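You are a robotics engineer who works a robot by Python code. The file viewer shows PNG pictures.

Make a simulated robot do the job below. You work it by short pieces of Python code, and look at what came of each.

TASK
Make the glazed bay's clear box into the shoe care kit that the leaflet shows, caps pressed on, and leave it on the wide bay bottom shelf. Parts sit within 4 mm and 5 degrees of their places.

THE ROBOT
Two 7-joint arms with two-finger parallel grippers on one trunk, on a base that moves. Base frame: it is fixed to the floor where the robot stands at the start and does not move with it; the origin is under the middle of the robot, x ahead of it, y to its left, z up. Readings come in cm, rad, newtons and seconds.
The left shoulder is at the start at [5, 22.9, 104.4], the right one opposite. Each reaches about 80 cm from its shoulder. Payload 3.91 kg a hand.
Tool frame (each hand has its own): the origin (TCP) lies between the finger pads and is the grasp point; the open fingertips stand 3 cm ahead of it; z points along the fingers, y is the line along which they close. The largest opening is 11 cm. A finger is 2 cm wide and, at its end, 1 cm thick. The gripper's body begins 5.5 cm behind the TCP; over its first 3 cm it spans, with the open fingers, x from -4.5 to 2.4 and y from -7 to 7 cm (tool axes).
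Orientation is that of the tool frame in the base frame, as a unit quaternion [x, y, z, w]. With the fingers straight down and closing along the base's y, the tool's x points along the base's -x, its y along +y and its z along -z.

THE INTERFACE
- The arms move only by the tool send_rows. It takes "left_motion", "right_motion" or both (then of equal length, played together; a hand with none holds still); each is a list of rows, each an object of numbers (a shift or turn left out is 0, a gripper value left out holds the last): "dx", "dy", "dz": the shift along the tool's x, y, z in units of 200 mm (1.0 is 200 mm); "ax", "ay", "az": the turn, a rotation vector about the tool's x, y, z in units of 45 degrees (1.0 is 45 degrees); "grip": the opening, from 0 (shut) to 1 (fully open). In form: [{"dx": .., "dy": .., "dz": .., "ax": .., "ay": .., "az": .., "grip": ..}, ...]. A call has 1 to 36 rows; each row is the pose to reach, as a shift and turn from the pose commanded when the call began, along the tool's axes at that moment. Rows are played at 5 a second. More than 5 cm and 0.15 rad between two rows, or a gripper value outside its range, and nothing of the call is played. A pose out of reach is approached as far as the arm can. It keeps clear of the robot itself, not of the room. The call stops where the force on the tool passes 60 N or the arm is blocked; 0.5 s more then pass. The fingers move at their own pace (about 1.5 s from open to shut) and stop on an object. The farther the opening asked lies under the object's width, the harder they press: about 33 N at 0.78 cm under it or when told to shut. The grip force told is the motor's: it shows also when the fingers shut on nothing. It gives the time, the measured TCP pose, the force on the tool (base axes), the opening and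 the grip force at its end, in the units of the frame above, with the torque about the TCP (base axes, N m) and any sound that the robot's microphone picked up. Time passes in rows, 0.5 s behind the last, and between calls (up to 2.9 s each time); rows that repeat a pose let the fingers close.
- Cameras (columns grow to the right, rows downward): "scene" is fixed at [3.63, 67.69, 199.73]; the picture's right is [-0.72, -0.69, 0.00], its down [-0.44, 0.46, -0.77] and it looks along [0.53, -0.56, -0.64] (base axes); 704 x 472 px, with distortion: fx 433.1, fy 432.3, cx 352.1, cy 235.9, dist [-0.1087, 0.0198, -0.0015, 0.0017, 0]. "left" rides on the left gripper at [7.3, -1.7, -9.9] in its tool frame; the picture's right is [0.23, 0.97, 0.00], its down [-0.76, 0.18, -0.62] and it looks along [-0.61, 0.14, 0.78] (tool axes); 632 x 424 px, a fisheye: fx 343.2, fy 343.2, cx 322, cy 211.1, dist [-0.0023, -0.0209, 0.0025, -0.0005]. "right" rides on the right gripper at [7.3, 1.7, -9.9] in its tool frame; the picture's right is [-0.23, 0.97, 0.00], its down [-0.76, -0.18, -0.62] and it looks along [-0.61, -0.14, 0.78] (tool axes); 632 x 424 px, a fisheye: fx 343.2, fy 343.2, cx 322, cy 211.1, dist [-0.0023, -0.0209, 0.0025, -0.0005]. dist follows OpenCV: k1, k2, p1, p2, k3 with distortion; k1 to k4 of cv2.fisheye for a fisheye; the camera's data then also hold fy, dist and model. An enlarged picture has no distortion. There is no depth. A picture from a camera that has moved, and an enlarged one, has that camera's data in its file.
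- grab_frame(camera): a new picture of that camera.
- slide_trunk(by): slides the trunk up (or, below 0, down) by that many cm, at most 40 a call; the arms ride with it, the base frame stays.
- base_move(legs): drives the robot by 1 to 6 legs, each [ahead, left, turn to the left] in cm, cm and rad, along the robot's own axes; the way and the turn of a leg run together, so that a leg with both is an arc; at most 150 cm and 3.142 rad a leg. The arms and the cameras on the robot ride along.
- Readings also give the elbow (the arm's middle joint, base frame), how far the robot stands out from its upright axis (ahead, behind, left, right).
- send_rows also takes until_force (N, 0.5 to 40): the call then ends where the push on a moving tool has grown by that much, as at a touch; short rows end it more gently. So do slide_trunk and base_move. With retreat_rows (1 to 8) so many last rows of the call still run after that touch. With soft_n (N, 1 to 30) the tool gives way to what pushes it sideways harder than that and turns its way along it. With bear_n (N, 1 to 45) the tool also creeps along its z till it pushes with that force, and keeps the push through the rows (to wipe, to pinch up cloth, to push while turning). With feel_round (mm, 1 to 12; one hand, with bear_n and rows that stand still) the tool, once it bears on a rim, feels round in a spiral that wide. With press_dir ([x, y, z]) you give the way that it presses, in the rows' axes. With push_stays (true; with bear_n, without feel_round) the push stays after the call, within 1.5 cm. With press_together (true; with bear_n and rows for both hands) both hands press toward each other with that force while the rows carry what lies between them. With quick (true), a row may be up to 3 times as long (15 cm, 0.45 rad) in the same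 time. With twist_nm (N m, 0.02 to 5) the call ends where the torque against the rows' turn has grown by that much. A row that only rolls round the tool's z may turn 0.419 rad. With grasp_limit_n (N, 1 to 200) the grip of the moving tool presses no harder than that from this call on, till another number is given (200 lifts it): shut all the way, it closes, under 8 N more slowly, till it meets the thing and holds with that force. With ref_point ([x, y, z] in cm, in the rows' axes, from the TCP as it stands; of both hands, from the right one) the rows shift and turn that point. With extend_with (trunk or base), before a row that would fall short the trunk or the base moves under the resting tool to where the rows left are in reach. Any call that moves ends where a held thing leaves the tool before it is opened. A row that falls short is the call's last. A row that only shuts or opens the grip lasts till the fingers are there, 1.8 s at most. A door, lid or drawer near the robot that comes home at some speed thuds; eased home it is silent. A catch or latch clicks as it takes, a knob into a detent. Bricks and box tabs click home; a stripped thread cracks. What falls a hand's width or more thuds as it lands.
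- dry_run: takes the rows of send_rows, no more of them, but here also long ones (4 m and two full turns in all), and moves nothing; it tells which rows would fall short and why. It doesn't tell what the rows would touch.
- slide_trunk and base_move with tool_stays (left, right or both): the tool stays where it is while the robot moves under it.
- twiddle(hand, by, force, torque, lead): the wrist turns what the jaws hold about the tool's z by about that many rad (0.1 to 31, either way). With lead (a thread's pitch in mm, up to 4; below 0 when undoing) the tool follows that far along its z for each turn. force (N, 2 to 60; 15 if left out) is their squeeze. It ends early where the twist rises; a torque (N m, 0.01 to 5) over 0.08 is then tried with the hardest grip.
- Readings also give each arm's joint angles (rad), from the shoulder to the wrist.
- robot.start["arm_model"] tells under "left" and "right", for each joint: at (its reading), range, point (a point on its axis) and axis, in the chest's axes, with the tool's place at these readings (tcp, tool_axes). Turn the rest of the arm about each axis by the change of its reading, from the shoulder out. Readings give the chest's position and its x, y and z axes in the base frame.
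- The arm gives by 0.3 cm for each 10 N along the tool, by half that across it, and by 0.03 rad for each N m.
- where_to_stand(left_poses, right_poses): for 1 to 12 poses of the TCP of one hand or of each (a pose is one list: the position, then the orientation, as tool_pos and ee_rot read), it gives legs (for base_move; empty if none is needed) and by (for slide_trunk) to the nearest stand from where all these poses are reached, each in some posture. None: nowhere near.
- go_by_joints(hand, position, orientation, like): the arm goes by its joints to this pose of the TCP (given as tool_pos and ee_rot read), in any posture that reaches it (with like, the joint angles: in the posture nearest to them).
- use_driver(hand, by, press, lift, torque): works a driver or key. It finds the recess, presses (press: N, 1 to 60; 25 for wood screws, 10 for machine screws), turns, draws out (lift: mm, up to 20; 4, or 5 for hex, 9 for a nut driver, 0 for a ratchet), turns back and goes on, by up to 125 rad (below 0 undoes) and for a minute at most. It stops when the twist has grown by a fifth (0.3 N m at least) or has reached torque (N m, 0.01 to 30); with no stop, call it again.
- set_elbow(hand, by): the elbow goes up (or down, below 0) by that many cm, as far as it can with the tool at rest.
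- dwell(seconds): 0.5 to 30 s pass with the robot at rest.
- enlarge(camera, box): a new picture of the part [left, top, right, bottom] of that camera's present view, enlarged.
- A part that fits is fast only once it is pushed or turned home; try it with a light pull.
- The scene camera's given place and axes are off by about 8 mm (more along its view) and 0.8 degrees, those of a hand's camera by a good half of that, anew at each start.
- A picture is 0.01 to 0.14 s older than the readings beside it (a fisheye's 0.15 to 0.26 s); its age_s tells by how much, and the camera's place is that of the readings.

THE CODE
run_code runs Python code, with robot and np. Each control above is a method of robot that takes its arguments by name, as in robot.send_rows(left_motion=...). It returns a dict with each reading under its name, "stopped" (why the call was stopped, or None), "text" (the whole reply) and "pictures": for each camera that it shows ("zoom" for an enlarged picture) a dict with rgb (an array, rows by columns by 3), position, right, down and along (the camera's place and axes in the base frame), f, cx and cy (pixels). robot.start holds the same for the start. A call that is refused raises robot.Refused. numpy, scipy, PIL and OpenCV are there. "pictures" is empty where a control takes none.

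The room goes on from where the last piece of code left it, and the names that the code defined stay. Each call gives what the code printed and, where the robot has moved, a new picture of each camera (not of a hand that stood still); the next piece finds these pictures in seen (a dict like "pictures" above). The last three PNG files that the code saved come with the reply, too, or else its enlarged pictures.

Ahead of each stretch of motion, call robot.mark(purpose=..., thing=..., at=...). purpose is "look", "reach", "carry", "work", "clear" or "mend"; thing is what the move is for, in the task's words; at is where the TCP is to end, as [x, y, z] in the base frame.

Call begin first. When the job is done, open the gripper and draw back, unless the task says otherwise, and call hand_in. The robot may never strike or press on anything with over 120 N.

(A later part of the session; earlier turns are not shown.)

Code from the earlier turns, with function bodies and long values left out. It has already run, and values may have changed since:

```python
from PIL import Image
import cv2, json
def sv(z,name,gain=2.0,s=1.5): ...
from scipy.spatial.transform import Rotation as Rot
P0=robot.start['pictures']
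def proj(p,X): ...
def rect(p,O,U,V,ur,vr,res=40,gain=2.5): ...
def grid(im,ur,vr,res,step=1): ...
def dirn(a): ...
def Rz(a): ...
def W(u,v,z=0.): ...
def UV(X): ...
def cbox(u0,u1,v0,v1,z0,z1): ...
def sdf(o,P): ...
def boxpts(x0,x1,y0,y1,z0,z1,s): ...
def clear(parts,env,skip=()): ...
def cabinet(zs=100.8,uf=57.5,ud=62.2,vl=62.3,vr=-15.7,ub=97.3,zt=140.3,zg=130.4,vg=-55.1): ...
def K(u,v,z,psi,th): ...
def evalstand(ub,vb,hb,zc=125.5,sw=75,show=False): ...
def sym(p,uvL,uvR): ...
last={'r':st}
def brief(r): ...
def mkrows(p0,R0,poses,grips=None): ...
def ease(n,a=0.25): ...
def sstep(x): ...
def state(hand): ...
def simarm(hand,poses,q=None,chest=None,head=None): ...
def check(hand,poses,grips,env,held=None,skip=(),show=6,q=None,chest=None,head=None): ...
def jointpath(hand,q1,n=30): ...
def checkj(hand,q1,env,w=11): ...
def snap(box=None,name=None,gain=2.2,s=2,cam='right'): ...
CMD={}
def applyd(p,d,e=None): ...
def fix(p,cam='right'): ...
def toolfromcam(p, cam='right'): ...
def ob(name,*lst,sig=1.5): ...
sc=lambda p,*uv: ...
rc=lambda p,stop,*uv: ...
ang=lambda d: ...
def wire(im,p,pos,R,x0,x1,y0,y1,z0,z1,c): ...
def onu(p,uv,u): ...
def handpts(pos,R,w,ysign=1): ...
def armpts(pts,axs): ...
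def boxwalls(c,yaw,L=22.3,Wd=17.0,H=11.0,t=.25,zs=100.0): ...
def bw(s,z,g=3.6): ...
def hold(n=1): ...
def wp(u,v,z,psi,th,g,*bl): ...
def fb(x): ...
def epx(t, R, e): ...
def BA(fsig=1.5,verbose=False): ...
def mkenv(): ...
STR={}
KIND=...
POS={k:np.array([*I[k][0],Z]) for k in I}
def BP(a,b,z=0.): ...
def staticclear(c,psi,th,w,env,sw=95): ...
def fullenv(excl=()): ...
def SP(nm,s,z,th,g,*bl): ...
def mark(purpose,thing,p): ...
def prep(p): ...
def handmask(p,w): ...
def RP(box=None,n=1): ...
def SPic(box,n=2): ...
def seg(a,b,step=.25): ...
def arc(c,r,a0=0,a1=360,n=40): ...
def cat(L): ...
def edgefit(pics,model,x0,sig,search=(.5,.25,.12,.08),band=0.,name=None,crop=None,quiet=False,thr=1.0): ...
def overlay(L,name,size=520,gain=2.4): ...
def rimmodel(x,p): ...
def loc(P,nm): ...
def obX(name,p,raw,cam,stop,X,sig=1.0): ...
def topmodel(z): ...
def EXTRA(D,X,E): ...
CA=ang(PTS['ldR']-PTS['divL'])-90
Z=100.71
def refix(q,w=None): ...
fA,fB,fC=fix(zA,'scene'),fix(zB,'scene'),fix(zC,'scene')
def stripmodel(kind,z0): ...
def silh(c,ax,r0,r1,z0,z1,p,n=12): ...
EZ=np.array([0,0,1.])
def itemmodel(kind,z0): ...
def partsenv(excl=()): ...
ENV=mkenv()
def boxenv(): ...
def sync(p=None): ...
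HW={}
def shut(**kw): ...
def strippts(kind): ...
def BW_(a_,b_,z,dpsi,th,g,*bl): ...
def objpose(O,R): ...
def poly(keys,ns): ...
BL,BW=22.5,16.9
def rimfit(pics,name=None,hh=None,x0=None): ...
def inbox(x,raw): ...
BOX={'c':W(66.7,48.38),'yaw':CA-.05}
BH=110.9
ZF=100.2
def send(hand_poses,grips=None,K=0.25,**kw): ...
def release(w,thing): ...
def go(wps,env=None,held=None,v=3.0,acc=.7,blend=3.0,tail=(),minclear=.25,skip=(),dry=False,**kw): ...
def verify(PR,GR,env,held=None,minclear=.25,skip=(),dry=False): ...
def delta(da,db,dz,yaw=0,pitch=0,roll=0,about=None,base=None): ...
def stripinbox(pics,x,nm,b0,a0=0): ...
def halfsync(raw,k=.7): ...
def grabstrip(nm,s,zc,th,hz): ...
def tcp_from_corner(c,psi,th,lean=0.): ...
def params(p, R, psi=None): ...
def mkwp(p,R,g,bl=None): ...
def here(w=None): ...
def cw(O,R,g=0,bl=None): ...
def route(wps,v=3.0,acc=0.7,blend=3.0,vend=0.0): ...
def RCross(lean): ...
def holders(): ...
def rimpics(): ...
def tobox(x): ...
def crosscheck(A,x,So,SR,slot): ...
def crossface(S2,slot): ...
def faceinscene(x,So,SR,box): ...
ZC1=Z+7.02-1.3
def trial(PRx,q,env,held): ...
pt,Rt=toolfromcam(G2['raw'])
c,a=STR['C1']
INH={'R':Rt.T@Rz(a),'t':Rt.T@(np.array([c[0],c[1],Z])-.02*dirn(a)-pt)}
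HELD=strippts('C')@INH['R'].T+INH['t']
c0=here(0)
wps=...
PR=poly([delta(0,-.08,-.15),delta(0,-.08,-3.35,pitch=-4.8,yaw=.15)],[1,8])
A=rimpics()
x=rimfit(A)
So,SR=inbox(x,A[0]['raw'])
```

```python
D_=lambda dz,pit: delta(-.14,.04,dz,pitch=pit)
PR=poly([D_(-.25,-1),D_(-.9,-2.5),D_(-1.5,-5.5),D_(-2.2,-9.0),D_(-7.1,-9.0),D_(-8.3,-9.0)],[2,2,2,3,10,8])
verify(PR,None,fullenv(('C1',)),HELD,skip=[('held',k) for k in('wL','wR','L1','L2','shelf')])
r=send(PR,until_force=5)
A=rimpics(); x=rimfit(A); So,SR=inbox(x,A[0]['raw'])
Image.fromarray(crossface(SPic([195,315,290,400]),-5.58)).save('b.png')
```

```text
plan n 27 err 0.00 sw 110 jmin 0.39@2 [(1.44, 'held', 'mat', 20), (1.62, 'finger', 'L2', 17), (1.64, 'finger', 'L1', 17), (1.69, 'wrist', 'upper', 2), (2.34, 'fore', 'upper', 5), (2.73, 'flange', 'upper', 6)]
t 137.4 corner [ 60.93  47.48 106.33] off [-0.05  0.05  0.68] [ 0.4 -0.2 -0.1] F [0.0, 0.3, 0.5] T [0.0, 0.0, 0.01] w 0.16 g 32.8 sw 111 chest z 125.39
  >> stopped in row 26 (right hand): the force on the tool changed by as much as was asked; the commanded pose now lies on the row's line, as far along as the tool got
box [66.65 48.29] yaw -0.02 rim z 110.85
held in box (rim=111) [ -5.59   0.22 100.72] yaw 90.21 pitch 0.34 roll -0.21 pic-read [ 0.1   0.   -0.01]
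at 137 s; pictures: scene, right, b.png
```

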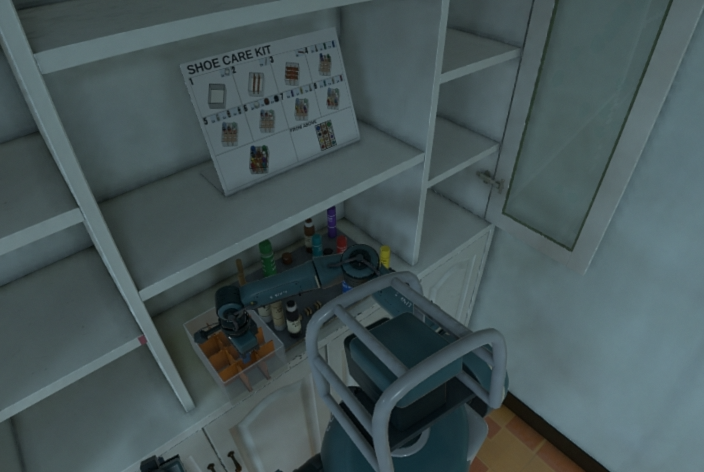

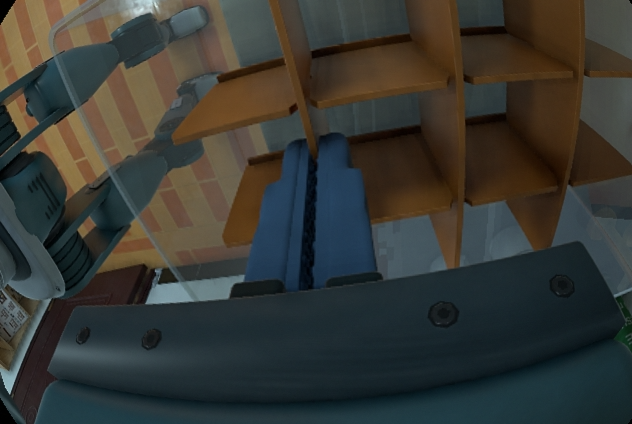

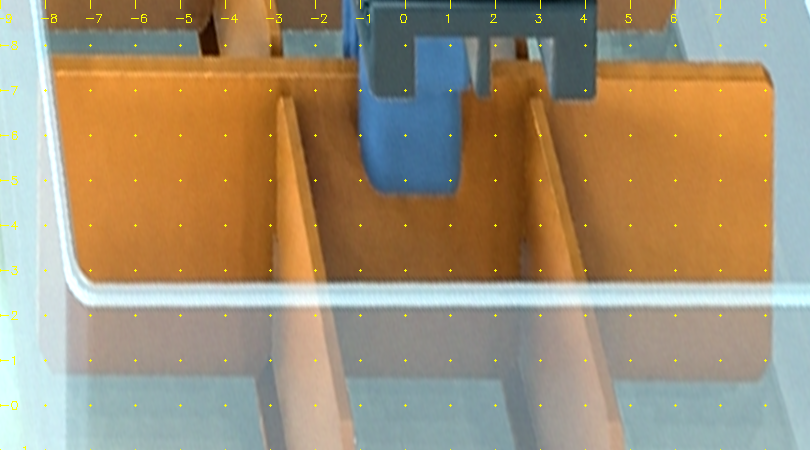

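```python
release(1.4,"third cross divider strip"); STR['C1']=(BP(-5.58,0),BOX['yaw']+90,ZF+.42)
ims=[]
for k,p in(('blue',fB),('brush1',fA),('black',fA),('white',fA),('cream',fA),('yellow',fB),('capw',fB)):
    d=POS[k]-p['position']; d[2]=0; d/=np.linalg.norm(d); o=np.array([d[1],-d[0],0])
    ims.append(grid(rect(p,POS[k],o,[0,0,1],(-2.3,2.3),(-2,17),44,2.6),(-2.3,2.3),(-2,17),44,1))
Image.fromarray(np.hstack(ims)).save('a.png')
```

```text
t 138.1 corner [ 60.93  47.47 106.33] off [ 0.    0.   -0.01] [-0.2  0.  -0. ] F [0.1, 0.4, 0.0] T [0.01, 0.0, 0.01] w 1.38 g 0.2 sw 111 chest z 125.39
at 138 s; pictures: scene, right, a.png
```

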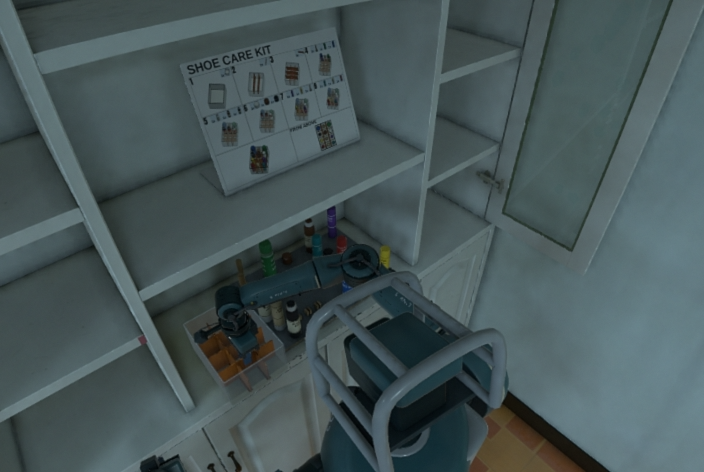

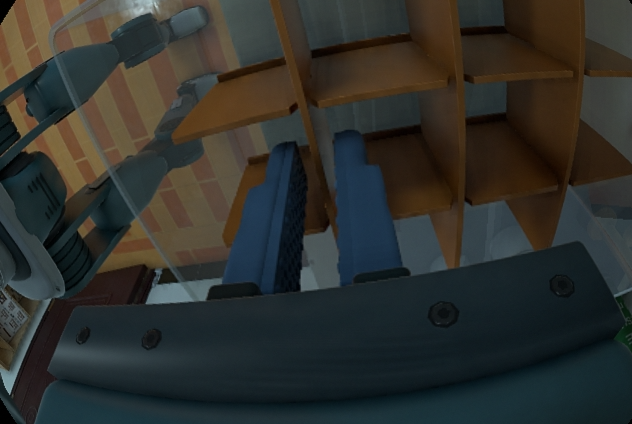

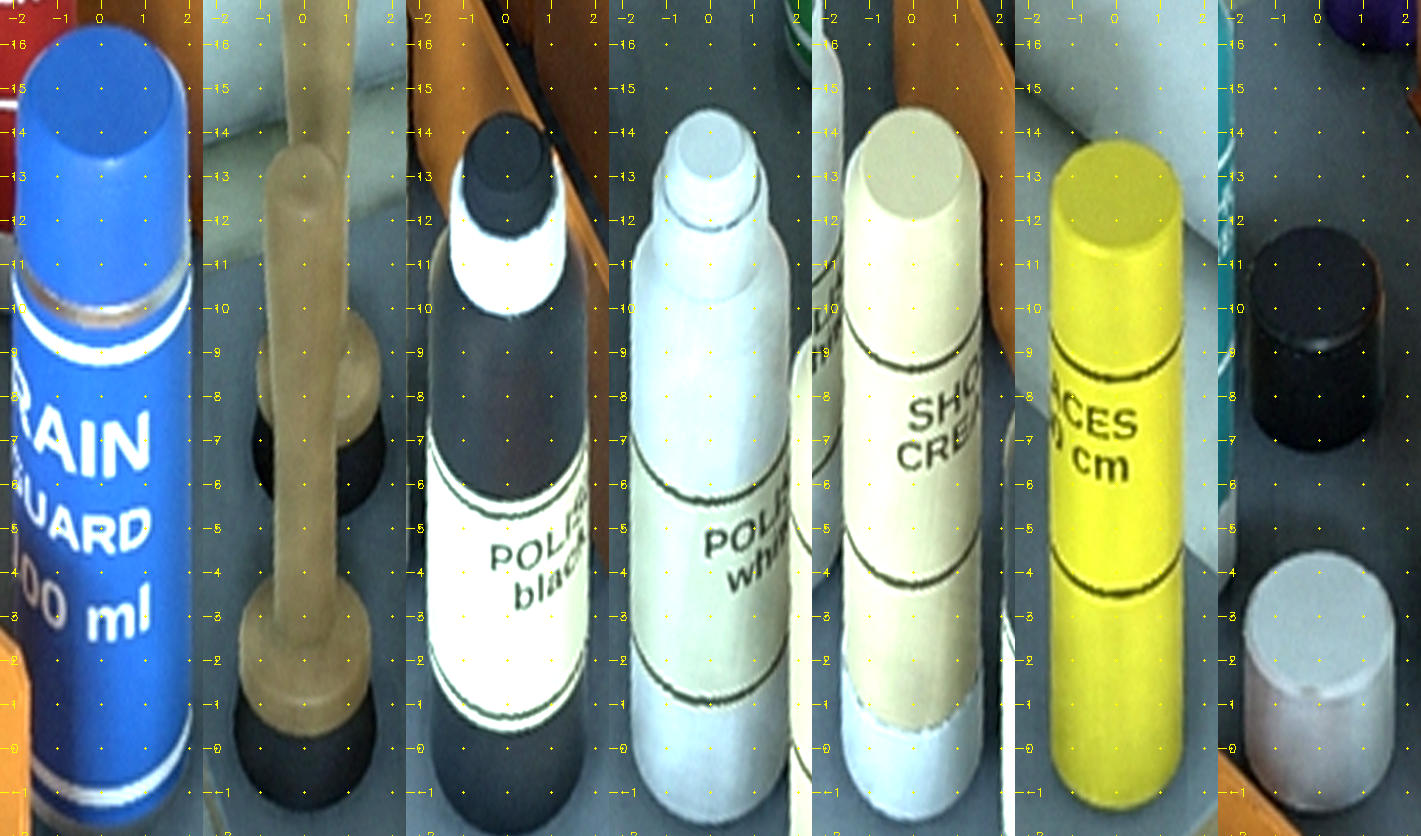

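```python
PROFILE={'can':[(0,1.85),(.25,2.02),(11.3,2.02),(11.6,1.92),(14.6,1.88),(15.0,1.6)],
 'brush':[(0,1.45),(.3,1.62),(1.5,1.6),(1.55,1.52),(2.4,1.52),(2.65,1.25),(2.7,.65),(12.1,.88),(12.7,.8),(13.0,.5)],
 'bottle':[(0,1.65),(.2,1.81),(10.3,1.81),(10.9,1.65),(11.3,1.32),(12.7,1.32),(12.71,1.0),(13.3,1.0),(13.55,.78)],
 'cream':[(0,1.5),(.1,1.58),(12.5,1.56),(13.3,1.17)],'lace':[(0,1.42),(.1,1.5),(12.55,1.5),(12.65,1.42)],'cap':[(0,1.7),(2.65,1.7),(2.8,1.56)]}
PROFILE['capped']=PROFILE['bottle'][:5]+[(11.35,1.7),(14.0,1.7),(14.15,1.56)]
def surf(kind,dz=.1,na=90):
    pf=np.array(PROFILE[kind]); d=np.r_[0,np.cumsum(np.hypot(*np.diff(pf,axis=0).T))]; s=np.union1d(np.arange(0,d[-1],dz),d); z,r=np.interp(s,d,pf[:,0]),np.interp(s,d,pf[:,1]); t=np.linspace(0,2*np.pi,na,endpoint=False)
    return np.stack([np.outer(r,np.cos(t)),np.outer(r,np.sin(t)),np.outer(z,np.ones(na))],-1)
def outline(kind,O,R,p,zmin=0):
    Sx=surf(kind); uv=proj(p,Sx.reshape(-1,3)@R.T+O).reshape(*Sx.shape[:2],2); lo_=uv.reshape(-1,2).min(0); k=700/np.ptp(uv.reshape(-1,2),axis=0).max(); q=(uv-lo_)*k+10
    M=np.zeros((722,722),np.uint8)
    for i in range(len(q)-1): cv2.fillConvexPoly(M,cv2.convexHull((np.vstack([q[i],q[i+1]])*8).round().astype(np.int32)),1,8,3)
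    C=max(cv2.findContours(M,cv2.RETR_EXTERNAL,cv2.CHAIN_APPROX_NONE)[0],key=len)[:,0].astype(float); idx=np.arange(0,len(C),max(1,len(C)//110)); t=C[(idx+7)%len(C)]-C[idx-7]; t/=np.linalg.norm(t,axis=1)[:,None]; nn=np.c_[t[:,1],-t[:,0]]
    Q=q.reshape(-1,2); L=Sx.reshape(-1,3); out=[]
    from scipy.spatial import cKDTree
    tr=cKDTree(Q); 
    for c,n_ in zip(C[idx],nn):
        if M[int(round(c[1]+3*n_[1])),int(round(c[0]+3*n_[0]))]: n_=-n_
        J=tr.query(c,12)[1]; out.append(J[np.argmax(Q[J]@n_)])
    P=L[out]; T=(t[:,:1]*p['right']+t[:,1:]*p['down'])@R
    H_,rt=PROFILE[kind][-1]
    if kind!='brush': a_=arc([0,0,H_],rt,n=28); P=np.vstack([P,a_[0]]); T=np.vstack([T,a_[1]])
    m=P[:,2]>=zmin; return P[m],T[m]
def fititem(pics,kind,O,R=np.eye(3),tilt=1e-4,sig=.3,zsig=1e-4,zmin=0,name=None,search=(.4,.2,.1,.06),about=0.):
    O=np.array(O,float); R=np.array(R)
    for it in range(2):
        loc_={id(p):outline(kind,O,R,p,zmin) for p in pics}
        def pose_(x): Q=Rot.from_rotvec([x[3],x[4],0]).as_matrix()@R; return O+x[:3]+(R-Q)@[0,0,about],Q
        def m(x,p): P,T=loc_[id(p)]; o,Q=pose_(x); return P@Q.T+o,T@Q.T
        x=edgefit(pics,m,np.zeros(5),[sig,sig,zsig,tilt,tilt],search=search if it==0 else search[-2:],quiet=True,name=name if it else None); O,R=pose_(x)
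    return O,R
def itempts(kind): return surf(kind,.4,20).reshape(-1,3)
CELL={'blue':(8.26,5.79),'brush1':(8.26,0),'green':(8.26,-5.79),'black':(2.75,5.79),'brown':(2.75,0),'white':(2.75,-5.79),'yellow':(-2.75,5.79),'brush2':(-2.75,0),'purple':(-2.75,-5.79),'red':(-8.26,5.79),'cream':(-8.26,0),'teal':(-8.26,-5.79)}
EOFF=.15
def IP(c,zc,psi,th,g,bl=None):   # finger corner for an item standing at c
    return [*(np.array(c,float)+dirn(psi+CA)*EOFF+[0,0,zc]),psi+CA,th,g,bl]
def scan(k,zc,ths,psis,w,at=None):
    env=fullenv((k,)); c=POS[k] if at is None else at
    for th in ths:
        print(th,end=': ')
        for ps in psis:
            g=IP(c,zc,ps,th,w); cl=staticclear(g[:3],g[3],th,w,env,sw=105); print(ps,cl[0],cl[1][:4]+'/'+cl[2],end=' | ')
        print()
ZF=100.25
scan('brush1',9.6,(55,60),(0,20,40,50,60,70),3.0)
scan('brush1',9.6,(55,60),(0,20,30,40,60),3.0,BP(8.26,0,ZF))
```

```text
55: 0 -0.69 body/white1 | 20 -0.69 body/white1 | 40 -0.22 body/white2 | 50 0.06 body/white2 | 60 0.85 body/white2 | 70 0.51 body/green0 | 
60: 0 -0.69 body/white1 | 20 -0.69 body/white1 | 40 -0.33 body/white2 | 50 -0.02 body/white2 | 60 0.83 body/white2 | 70 0.51 body/green0 | 
55: 0 1.63 fing/wB | 20 0.92 fing/wB | 30 0.67 fing/wB | 40 0.46 fing/wB | 60 0.2 fing/wB | 
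60: 0 1.8 fing/wB | 20 1.09 fing/wB | 30 0.8 fing/wB | 40 0.58 fing/wB | 60 0.12 body/wR |
at 138 s; pictures: none, as the robot has not moved
```

```python
def pregrasp(k,zc,psi,th,w,up=3.2,back=.8):
    g=IP(POS[k],zc,psi,th,w); return [*(np.array(g[:3])-dirn(g[3])*back+[0,0,up]),*g[3:]]
JOB=dict(k='brush1',zc=9.7,psi=62,th=56,w=3.2,thing='first brush')
def gtcp(J): g=IP(POS[J['k']],J['zc'],J['psi'],J['th'],0); return tcp_from_corner(g[:3],g[3],g[4])[0]
def look_item(J,name='a.png'):
    k=J['k']; B=RP([210,20,430,300]); O,_=fititem([B],KIND[k],POS[k],name=name); pt,Rt=toolfromcam(B['raw'])
    print(k,'seen at',UV(O).round(2),'moved from map',UV(O-POS[k]).round(2),'pic-cmd',UV(pt-CMD['right'][0]).round(2)); J['seen']=O; J['pic']=B; return B
c0=here(1.4)
wps=[c0,[*c0[:2],112.3,c0[3],8,1.4,3],wp(64,44,116.3,80,42,3.2,4),wp(76,35,116.5,65,54,3.2,4),pregrasp('brush1',9.7,62,56,3.2,up=4.0)]
mark("reach",JOB['thing'],gtcp(JOB)); go(wps,fullenv(),v=3.2)
B=look_item(JOB)
S1=SPic([175,285,295,395]); xs=rimfit([S1]); sv(S1,'b.png',2.4,1.1)
```

```text
plan n 20 err 0.00 sw 83 jmin 0.40@2 [(0.35, 'finger', 'C1', 0), (0.99, 'finger', 'brush11', 18), (1.57, 'finger', 'L1', 0), (1.61, 'fore', 'upper', 5), (1.67, 'finger', 'L2', 0), (1.94, 'finger', 'white2', 15)]
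t 142.3 corner [ 81.13  36.21 114.33] off [ 0.02  0.09 -0.07] [-0.3  0.1  0.1] F [-0.2, -0.4, -0.1] T [0.01, -0.02, 0.0] w 3.21 g 0.1 sw 83 chest z 125.06
brush1 seen at [ 81.8   37.12 100.71] moved from map [0.38 0.41 0.  ] pic-cmd [0.1  0.15 0.1 ]
box [66.78 48.22] yaw -0.06 rim z 110.92
at 142 s; pictures: scene, right, a.png, b.png
```

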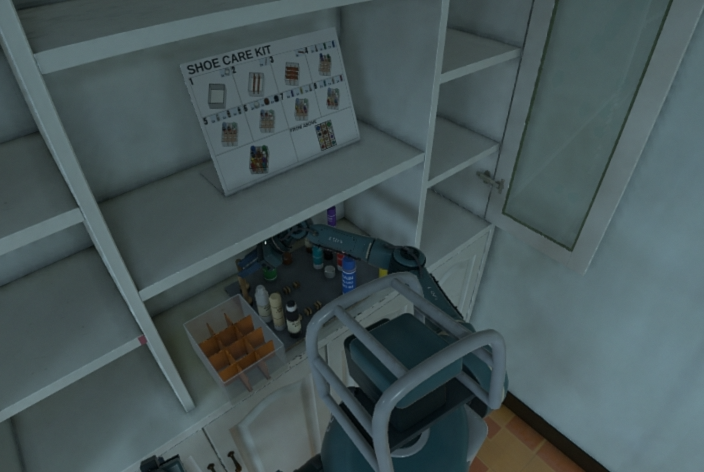

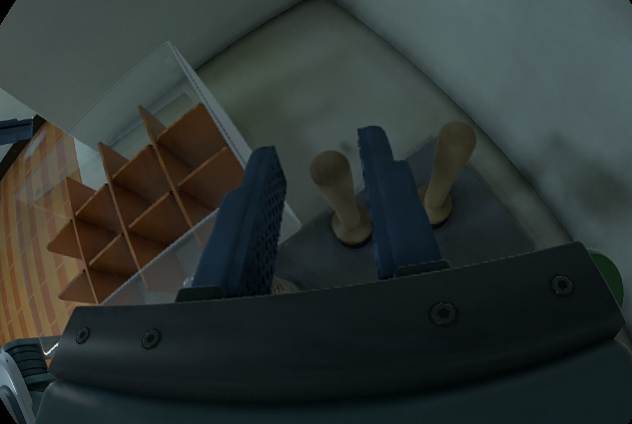

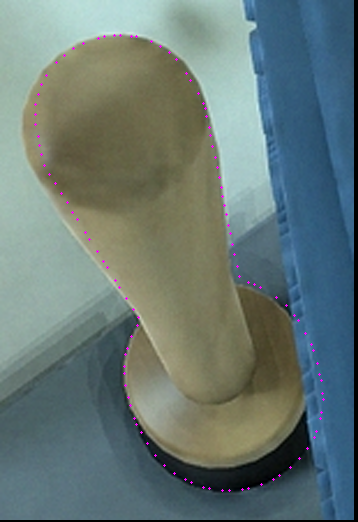

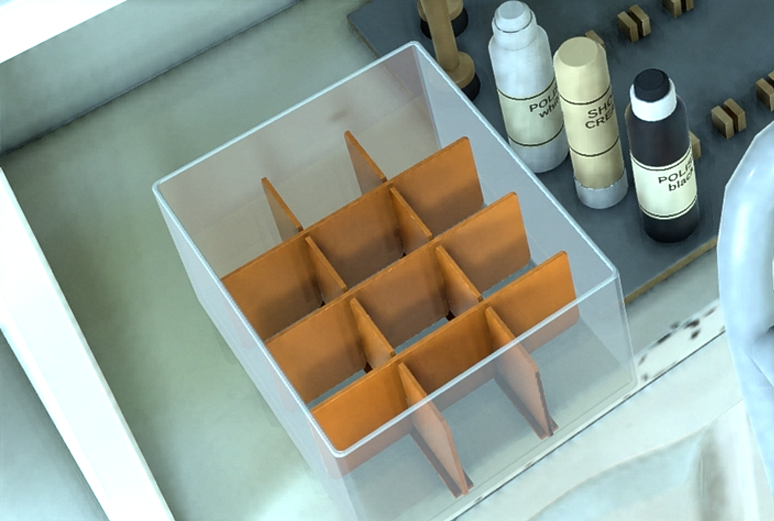

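```python
for rt,Ht in((.93,13.1),(.93,13.3),(.9,13.3)):
    PROFILE['brush']=[(0,1.45),(.3,1.6),(1.5,1.6),(1.55,1.52),(2.4,1.52),(2.65,1.25),(2.7,.68),(Ht-.9,rt),(Ht-.3,rt-.1),(Ht,.5)]
    O,_=fititem([B],'brush',JOB['seen']+[0,.1,0]); O2,_=fititem([fA],'brush',POS['brush1']); print(rt,Ht,UV(O).round(2),UV(O2).round(2))
PROFILE['brush']=[(0,1.45),(.3,1.6),(1.5,1.6),(1.55,1.52),(2.4,1.52),(2.65,1.25),(2.7,.68),(12.3,.93),(12.9,.83),(13.2,.5)]
O,_=fititem([B],'brush',JOB['seen']+[0,.1,0]); O2,_=fititem([fA],'brush',POS['brush1'])
overlay([(B,outline('brush',O,np.eye(3),B)[0]+O,None),(fA,outline('brush',O2,np.eye(3),fA)[0]+O2,None)],'a.png',size=420)
```

```text
0.93 13.1 [ 81.75  37.08 100.71] [ 81.53  36.64 100.71]
0.93 13.3 [ 81.75  37.09 100.71] [ 81.52  36.65 100.71]
0.9 13.3 [ 81.74  37.   100.71] [ 81.52  36.66 100.71]
at 142 s; pictures: a.png
```

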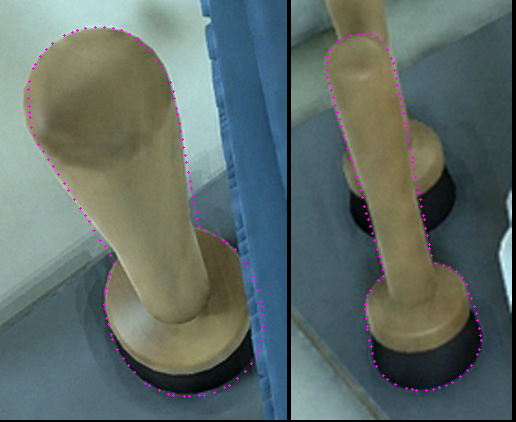

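```python
PROFILE['brush']=[(0,1.45),(.3,1.6),(1.5,1.6),(1.55,1.52),(2.4,1.52),(2.65,1.25),(2.7,.66),(12.3,.92),(12.85,.82),(13.15,.5)]
JOB['seen']=O
def rel_from_pic(X,raw):
    """a point seen in a hand picture, carried over to the commanded frame"""
    pt,Rt=toolfromcam(raw); p,R=CMD['right']; Rm=R@Rot.from_rotvec(Rot.from_matrix(R.T@Rt).as_rotvec()*.4).as_matrix()
    return p+Rm@Rt.T@(np.array(X)-pt)
def grab(J,name='a.png',skip=()):
    k=J['k']; kd=KIND[k]; hgt=J['zc']+1; c=rel_from_pic(J['seen']+[0,0,hgt],J['pic']['raw'])-[0,0,hgt]; c[2]=Z+.5*(c[2]-Z); POS[k]=np.array([c[0],c[1],Z])
    g=IP(c,J['zc'],J['psi'],J['th'],J['w']); mid=[*(np.array(g[:3])+[0,0,1.6]),*g[3:]]
    go([here(),mid,g],fullenv(),v=1.4,acc=.5,tail=[0.0],skip=skip,minclear=.15); HW['w']=last['r']['right_width']
    G=RP([210,20,430,300]); pt,Rt=toolfromcam(G['raw']); p,R=CMD['right']
    O,Ro=fititem([G],kd,c+(pt-p)*[1,1,0],name=name,search=(.3,.15,.08,.05)); J['G']=G
    Ot=Rt.T@(O+[0,0,hgt]-pt); zt=R.T@EZ; Ri=R.T@Rz(J['psi']+CA)
    t=Ot-zt*hgt; t=t-zt*(t@zt)+zt*(Z-(p[2]+last['r']['right_tool_pos'][2]+pt[2])/3)
    print('in hand: axis off centre %.2f, behind corner %.2f, base below corner %.2f'%(t[1],(np.array([-1,0,3])-t)@Ri[:,0],(np.array([-1,0,3])-t)@zt)); t[1]=0
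    INH.update(R=Ri,t=t); return itempts(kd)@Ri.T+t
HELD=grab(JOB)
```

```text
plan n 7 err 0.00 sw 82 jmin 0.82@2 [(0.63, 'finger', 'brush11', 2), (0.88, 'body', 'white2', 6), (1.15, 'body', 'white1', 6), (1.59, 'body', 'green0', 4), (1.92, 'finger', 'wB', 6), (1.92, 'finger', 'wR', 6)]
t 144.3 corner [ 81.74  37.08 110.35] off [ 0.05  0.07 -0.  ] [-0.3  0.1  0.1] F [0.8, -0.7, -0.6] T [-0.02, 0.0, 0.0] w 1.73 g 33.0 sw 83 chest z 125.06
in hand: axis off centre -0.12, behind corner 0.28, base below corner 9.68
at 144 s; pictures: scene, right, a.png
```

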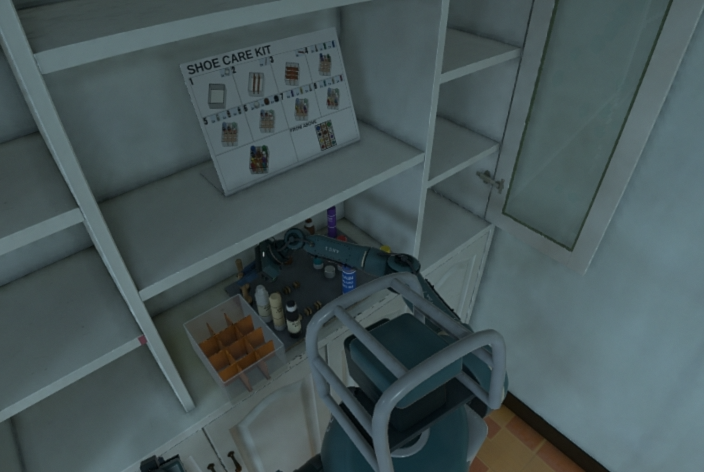

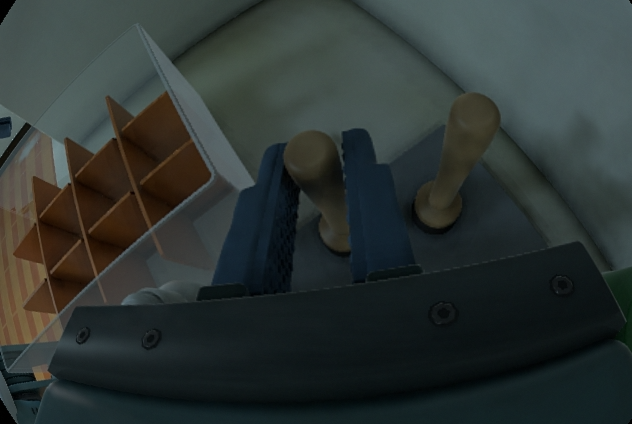

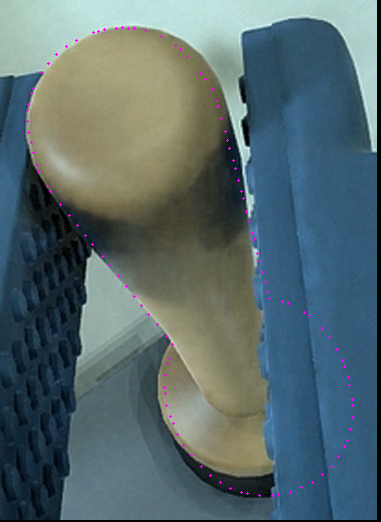

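```python
BOX={'c':W(66.72,48.38),'yaw':CA-.06}
def IW(X,psi,bl=None,dth=0):   # waypoint that puts the held item's base at X
    w=cw(X,Rz(psi+CA),0,bl); w[4]+=dth; return w
def cellpt(k,z): return BP(*CELL[k],z)
def carry(J,mids,psi,zpre=108.2,v=3.0,skip=()):
    k=J['k']; J['ppsi']=psi; c0=here(0)
    mark("carry",J['thing'],objpose(cellpt(k,ZF),Rz(psi+CA))[0])
    go([c0]+mids+[IW(cellpt(k,zpre),psi)],fullenv((k,)),HELD,skip=[('held','mat'),('held','shelf'),*skip],v=v)
def gridmodel(x,p):
    """top edges of the five strips, for when the rim is out of view"""
    L=[]
    for b in(2.77,-2.75):
        for a0,a1 in((-10.4,-6.3),(-4.9,-.8),(.6,4.7),(6.1,10.3)): L.append(seg([a0,b,0],[a1,b,0],.5))
    for a_ in(-5.58,-.07,5.43):
        for b0,b1 in((-7.7,-3.1),(-2.4,2.4),(3.1,7.7)): L.append(seg([a_,b0,0],[a_,b1,0],.5))
    P,T=cat(L); R=Rz(x[2]); return P@R.T+[x[0],x[1],x[5]-3.3],T@R.T
def measure(J,name='a.png',tilt=.012):
    k=J['k']; kd=KIND[k]; A=rimpics(); x=rimfit(A); G=RP([210,20,430,300]); pt,Rt=toolfromcam(G['raw'])
    O,Ro=fititem([G],kd,pt+Rt@INH['t'],Rt@INH['R'],tilt=tilt,sig=.08,search=(.25,.12,.06),name=name,about=J['zc']+1)
    Oh,Rh=tobox(x); q=(O-Oh)@Rh; q0=(pt+Rt@INH['t']-Oh)@Rh; ax=Ro[:,2]@Rh
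    print('base in box',q.round(2),'(as gripped',q0[:2].round(2),') off cell',(q[:2]-CELL[k]).round(2),'lean deg',np.degrees(ax[:2]).round(1)); J.update(q=q,q0=q0,ax=ax,x=x,A=A); return q
O0=pg=None
b0=CMD['right'][0]+CMD['right'][1]@INH['t']
carry(JOB,[IW(b0+[0,0,5],62,3),IW(W(81.6,38.5,111.7),55,2.5),IW(BP(9.3,-1,111.7),22,2)],15,v=2.4)
measure(JOB)
def scenecheck(J,name='b.png'):
    k=J['k']; Os,Rs=tobox(xs); O=Os+Rs@J['q']; uv=proj(fix(P0['scene'],'scene'),O+[0,0,7]); Sx=SPic([int(uv[0]-40),int(uv[1]-32),int(uv[0]+40),int(uv[1]+32)])
    R=Rot.from_rotvec(np.cross(EZ,Rs@J['ax'])).as_matrix(); overlay([(Sx,outline(KIND[k],O,R,Sx)[0]@R.T+O,None)],name,size=420)
scenecheck(JOB)
```

```text
plan n 19 err 0.00 sw 123 jmin 0.52@2 [(0.37, 'held', 'wB', 14), (0.8, 'cam', 'upper', 8), (0.8, 'wrist', 'upper', 12), (0.96, 'body', 'white2', 0), (0.98, 'held', 'wR', 9), (1.23, 'body', 'white1', 0)]
t 148.4 corner [ 75.24  48.5  117.94] off [-0.01  0.05  0.06] [-0.2 -0.1  0.3] F [-0.1, -0.6, -0.7] T [-0.01, -0.02, -0.02] w 1.7 g 32.6 sw 125 chest z 125.46
box [66.7  48.52] yaw -0.19 rim z 110.82
base in box [  8.43  -0.01 108.47] (as gripped [ 8.4  -0.14] ) off cell [ 0.17 -0.01] lean deg [-0.5 -0.5]
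at 148 s; pictures: scene, right, a.png, b.png
```

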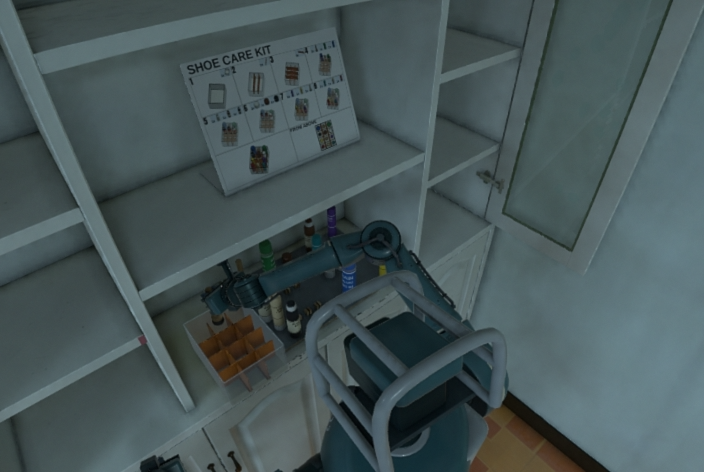

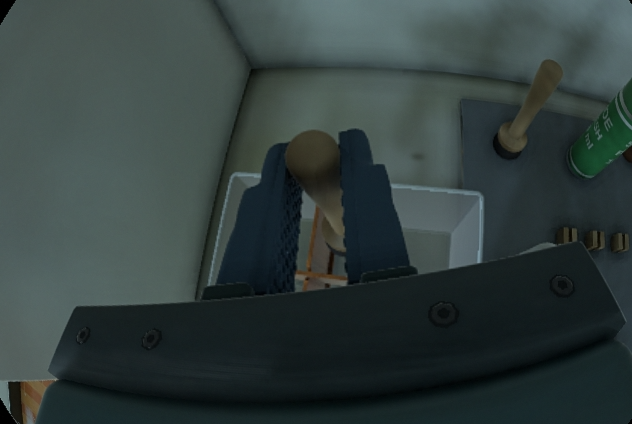

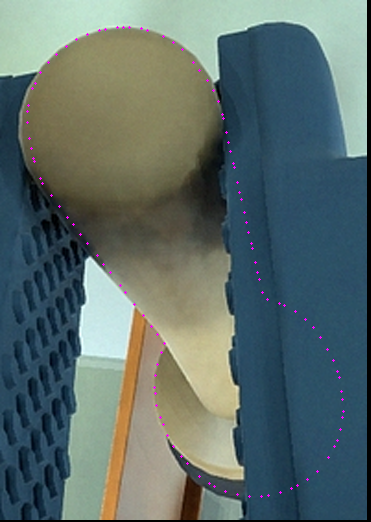

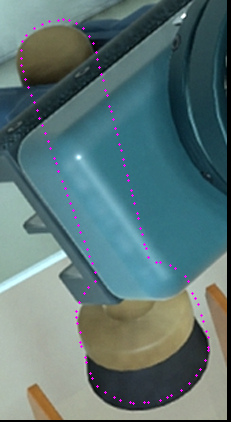

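```python
def lower(J,corr=None,drop=None):
    k=J['k']; off=-(J['q'][:2]+J['ax'][:2]*0-CELL[k]) if corr is None else np.array(corr)
    zc=(CMD['right'][0]+CMD['right'][1]@INH['t'])[2]; d=(zc+J['q'][2])/2-ZF if drop is None else drop
    n=int(np.ceil((d-1.3)/.5)); PR=poly([delta(*off,-.7),delta(*off,-(d-.6)),delta(*off,-(d+.6))],[2,n,8])
    verify(PR,None,fullenv((k,)),None,minclear=-1)
    r=send(PR,until_force=3); z=(state('right')[0]+state('right')[1]@INH['t'])[2]; print('base z by readings %.2f'%z); return r['stopped'] is not None and abs(z-ZF)<.4
def letgo(J,name='a.png'):
    k=J['k']; release(J['w'],J['thing']); A=rimpics(); x=rimfit(A); G=RP([210,20,430,300]); Oh,Rh=tobox(x)
    O,Ro=fititem([G],KIND[k],Oh+Rh@[*CELL[k],ZF],name=name); q=(O-Oh)@Rh; print(k,'stands off its place by',(q[:2]-CELL[k]).round(2)); POS[k]=BP(q[0],q[1],ZF); return q
if lower(JOB,(-.11,0)): letgo(JOB)
```

```text
plan n 24 err 0.00 sw 123 jmin 0.46@3 [(1.13, 'finger', 'wB', 22), (1.73, 'finger', 'L1', 23), (1.78, 'finger', 'L2', 23), (1.87, 'body', 'wR', 23), (2.6, 'finger', 'C3', 23), (3.48, 'body', 'C2', 23)]
t 153.4 corner [ 75.17  48.47 109.96] off [0.03 0.01 0.76] [-0.1 -0.1  0.2] F [0.4, 0.5, -0.4] T [-0.03, -0.02, -0.07] w 1.7 g 32.9 sw 125 chest z 125.18
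  >> stopped in row 22 (right hand): the force on the tool changed by as much as was asked; the commanded pose now lies on the row's line, as far along as the tool got
base z by readings 100.28
t 153.9 corner [ 75.19  48.41 110.03] off [ 0.03 -0.06  0.07] [0. 0. 0.] F [-0.3, 1.1, 0.0] T [0.02, 0.02, 0.03] w 3.22 g 0.0 sw 125 chest z 125.18
box [66.59 48.34] yaw -0.02 rim z 110.89
brush1 stands off its place by [-0.04  0.  ]
at 154 s; pictures: scene, right, a.png
```

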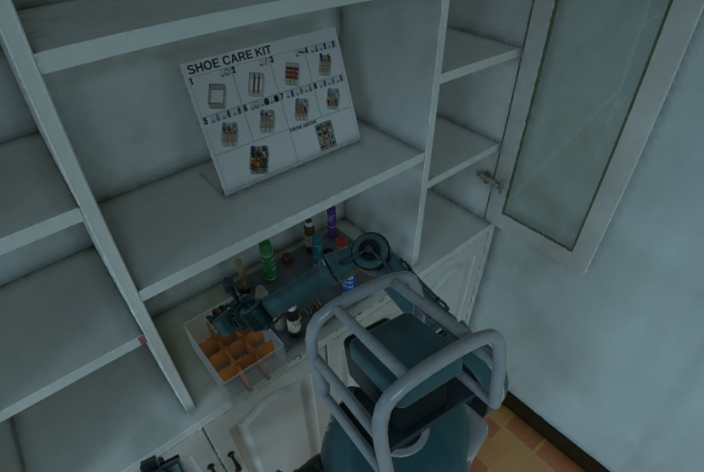

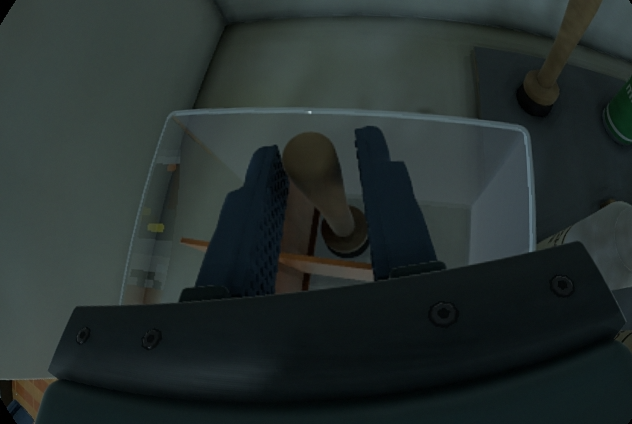

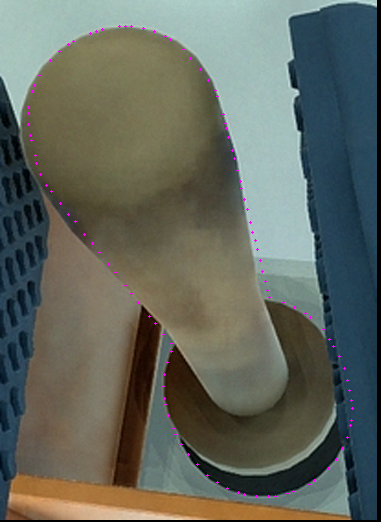

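```python
def reach(J,mids,up=3.6,back=1.0,v=3.2,lift=4.5,skip=()):
    c0=here(); top=[*(np.array(c0[:3])+[0,0,lift]-dirn(c0[3])*.8),*c0[3:6],2.0]
    mark("reach",J['thing'],gtcp(J)); go([c0,top]+mids+[pregrasp(J['k'],J['zc'],J['psi'],J['th'],J['w'],up,back)],fullenv(),v=v,skip=skip,minclear=.15); return look_item(J)
JOB=dict(k='green',zc=11.9,psi=0,th=50,w=5.3,thing='green can')
reach(JOB,[wp(79,34,117.2,5,52,5.3,5)],lift=5.5)
def sceneall(name='b.png'):
    global xs
    S1=SPic([175,275,300,395]); xs=rimfit([S1]); sv(S1,name,2.4,1.1); return S1
S1=sceneall()
```

```text
plan n 18 err 0.00 sw 120 jmin 0.41@3 [(0.57, 'finger', 'green0', 15), (0.67, 'finger', 'brush11', 0), (1.21, 'finger', 'wB', 0), (2.49, 'finger', 'L1', 0), (2.51, 'finger', 'L2', 0), (2.8, 'body', 'wR', 0)]
t 158.0 corner [ 85.48  25.09 116.08] off [-0.1  -0.12 -0.13] [ 0.1 -0.1  0.1] F [0.7, 0.1, 0.1] T [0.02, 0.02, 0.02] w 5.32 g 0.1 sw 120 chest z 125.08
green seen at [ 86.45  25.25 100.71] moved from map [0.02 0.05 0.  ] pic-cmd [-0.14 -0.11 -0.08]
box [66.78 48.23] yaw -0.05 rim z 110.91
at 158 s; pictures: scene, right, a.png, b.png
```

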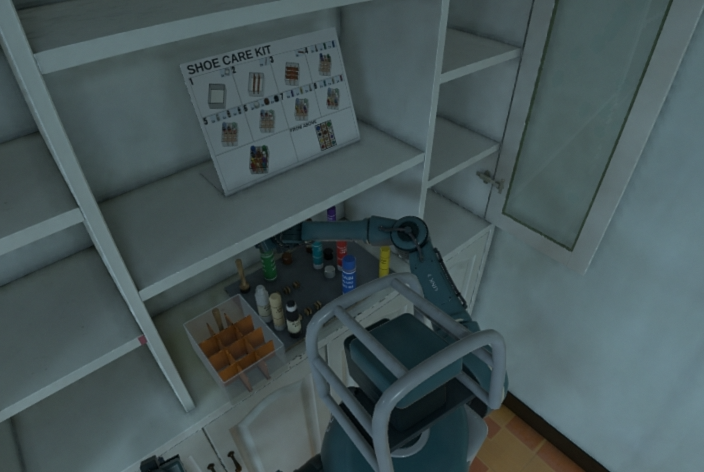

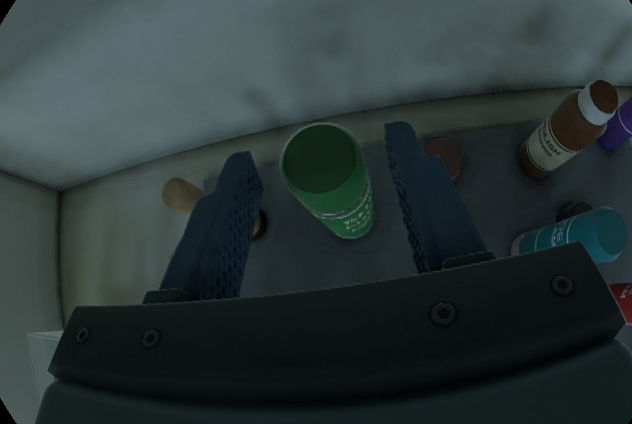

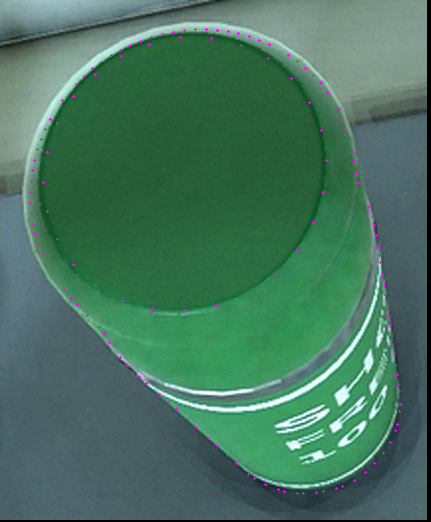

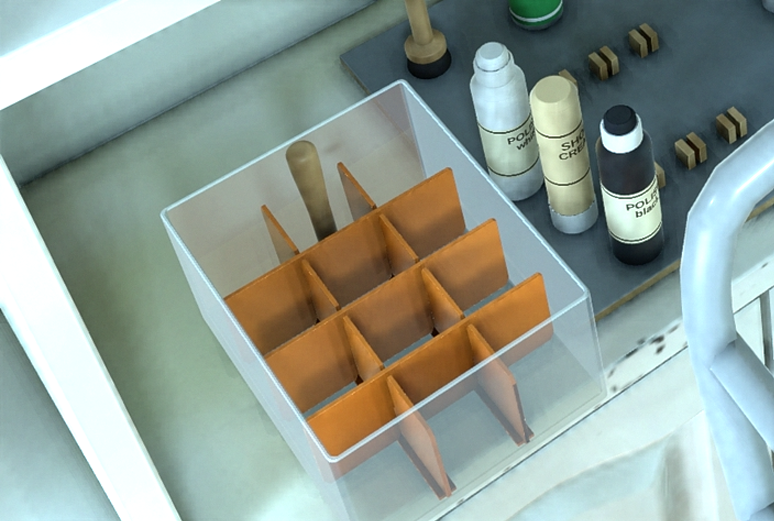

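```python
PROFILE['can']=[(0,1.8),(.25,2.0),(11.3,2.02),(11.6,1.97),(14.6,1.95),(15.1,1.63)]
_RP=RP
def RP(box=None,n=1):
    if last.get('t_pic')!=last['r']['t']:
        for i in range(3): robot.grab_frame(camera='right')
        last['t_pic']=last['r']['t']
    return _RP(box,n)
HELD=grab(JOB)
def base(): return CMD['right'][0]+CMD['right'][1]@INH['t']
ENV['holders']=cbox(66,79,20.0,29.3,Z,Z+1.35)
b0=base()
mids=[IW(b0+[0,0,2.6],0,2),IW(W(68,23.5,104.5),0,5),IW(W(58.2,25,110),0,4),IW(W(57.8,33,112.2),0,3),IW(W(58.5,45,112.2),0,3),IW(BP(-3,-3.8,108.7),0,2.5),IW(BP(4,-4.8,108.5),0,3)]
carry(JOB,mids,0,v=3.2); measure(JOB); scenecheck(JOB)
```

```text
plan n 7 err 0.00 sw 121 jmin 0.42@3 [(0.53, 'finger', 'green0', 1), (3.27, 'fore', 'upper', 0), (4.28, 'finger', 'brush21', 4), (4.8, 'body', 'green0', 6), (5.5, 'cam', 'upper', 0), (5.7, 'flange', 'upper', 0)]
t 160.6 corner [ 86.71  25.32 112.44] off [-0.02 -0.03 -0.21] [ 0.  -0.2 -0.5] F [0.0, 0.6, -0.2] T [-0.04, -0.01, 0.02] w 3.88 g 32.6 sw 121 chest z 125.08
in hand: axis off centre 0.08, behind corner 0.26, base below corner 11.76
plan n 33 err 0.00 sw 128 jmin 0.23@4 [(0.52, 'held', 'wR', 32), (0.62, 'held', 'C3', 30), (0.75, 'wrist', 'upper', 32), (0.85, 'held', 'L2', 28), (0.85, 'held', 'wB', 32), (0.94, 'held', 'C2', 27)]
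t 167.5 corner [ 75.31  42.63 119.89] off [ 0.08  0.06 -0.07] [ 0.1  0.  -0.2] F [-0.2, 0.2, -0.7] T [-0.01, 0.01, -0.01] w 3.88 g 33.1 sw 125 chest z 125.15
box [66.92 48.55] yaw -0.76 rim z 111.01
base in box [  8.55  -5.67 108.18] (as gripped [ 8.34 -5.76] ) off cell [0.29 0.12] lean deg [-0.8 -0.3]
at 168 s; pictures: scene, right, a.png, b.png
```

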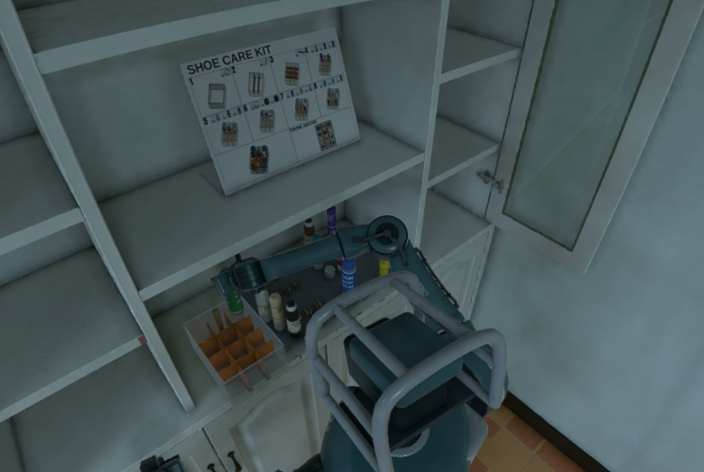

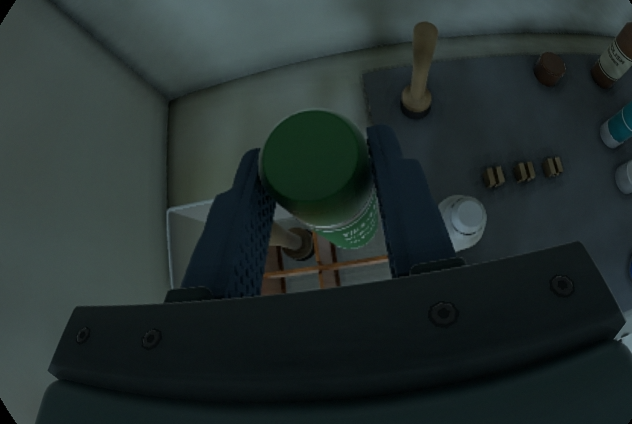

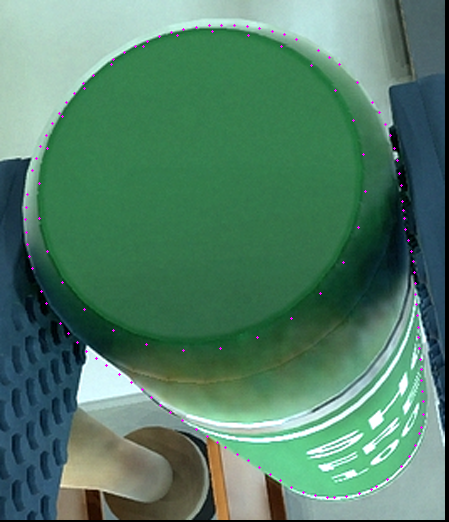

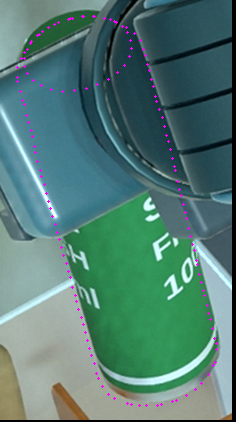

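```python
def boxmodel(x,p): return cat([rimmodel(x,p),gridmodel(x,p)])
def rimfit2(pics,name=None):
    x0=[*BOX['c'][:2],BOX['yaw'],BL,BW,BH]
    x=edgefit(pics,boxmodel,x0,[.15,.15,.1,.001,.001,.12],band=.27,search=(.35,.2,.1,.08),quiet=True,name=name)
    print('box',UV([x[0],x[1],0])[:2].round(2),'yaw %.2f rim z %.2f'%(x[2]-CA,x[5])); return x
def scenefit(J,name='b.png',zmax=7,about=11):
    k=J['k']; Os,Rs=tobox(xs); p,R=state('right')[:2]; b=((p+R@INH['t'])+base())/2; qd=(b-BP(0,0,0))@Rz(BOX['yaw']); O=Os+Rs@qd+[0,0,111-xs[5]]
    uv=proj(fix(P0['scene'],'scene'),O+[0,0,4]); Sx=SPic([int(uv[0]-40),int(uv[1]-27),int(uv[0]+40),int(uv[1]+27)],3)
    P,T=outline(KIND[k],O,np.eye(3),Sx); m=P[:,2]<zmax; P,T=P[m],T[m]
    def md(x,p): Q=Rot.from_rotvec([x[2],x[3],0]).as_matrix(); return P@Q.T+O+[x[0],x[1],0],T@Q.T
    x=edgefit([Sx],md,np.zeros(4),[.3,.3,.006,.006],search=(.4,.2,.1,.06),quiet=True,name=name); q=(O+[x[0],x[1],0]-Os)@Rs
    print('by readings',(qd[:2]-CELL[k]).round(2),'by scene',(q[:2]-CELL[k]).round(2),'lean',np.degrees(x[2:]).round(1)); J['qd']=qd; J['qs']=q
def measure(J,name='a.png',tilt=.008):
    k=J['k']; kd=KIND[k]; A=rimpics(); x=rimfit2(A); G=RP([210,20,430,300]); pt,Rt=toolfromcam(G['raw'])
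    O,Ro=fititem([G],kd,pt+Rt@INH['t'],Rt@INH['R'],tilt=tilt,sig=.08,zsig=.1,search=(.25,.12,.06),name=name,about=J['zc']+1)
    Oh,Rh=tobox(x); q=(O-Oh)@Rh; q0=(pt+Rt@INH['t']-Oh)@Rh; ax=Ro[:,2]@Rh
    print('by hand',(q[:2]-CELL[k]).round(2),'(as gripped',(q0[:2]-CELL[k]).round(2),') z %.2f lean deg'%q[2],np.degrees(ax[:2]).round(1)); J.update(q=q,q0=q0,ax=ax,x=x,A=A); return q
measure(JOB); scenefit(JOB)
```

```text
box [66.85 48.59] yaw -1.21 rim z 111.06
by hand [0.4  0.25] (as gripped [0.19 0.06] ) z 107.96 lean deg [-0.4 -0.6]
by readings [0.04 0.04] by scene [ 0.33 -0.05] lean [-0.1 -0.1]
at 168 s; pictures: a.png, b.png
```

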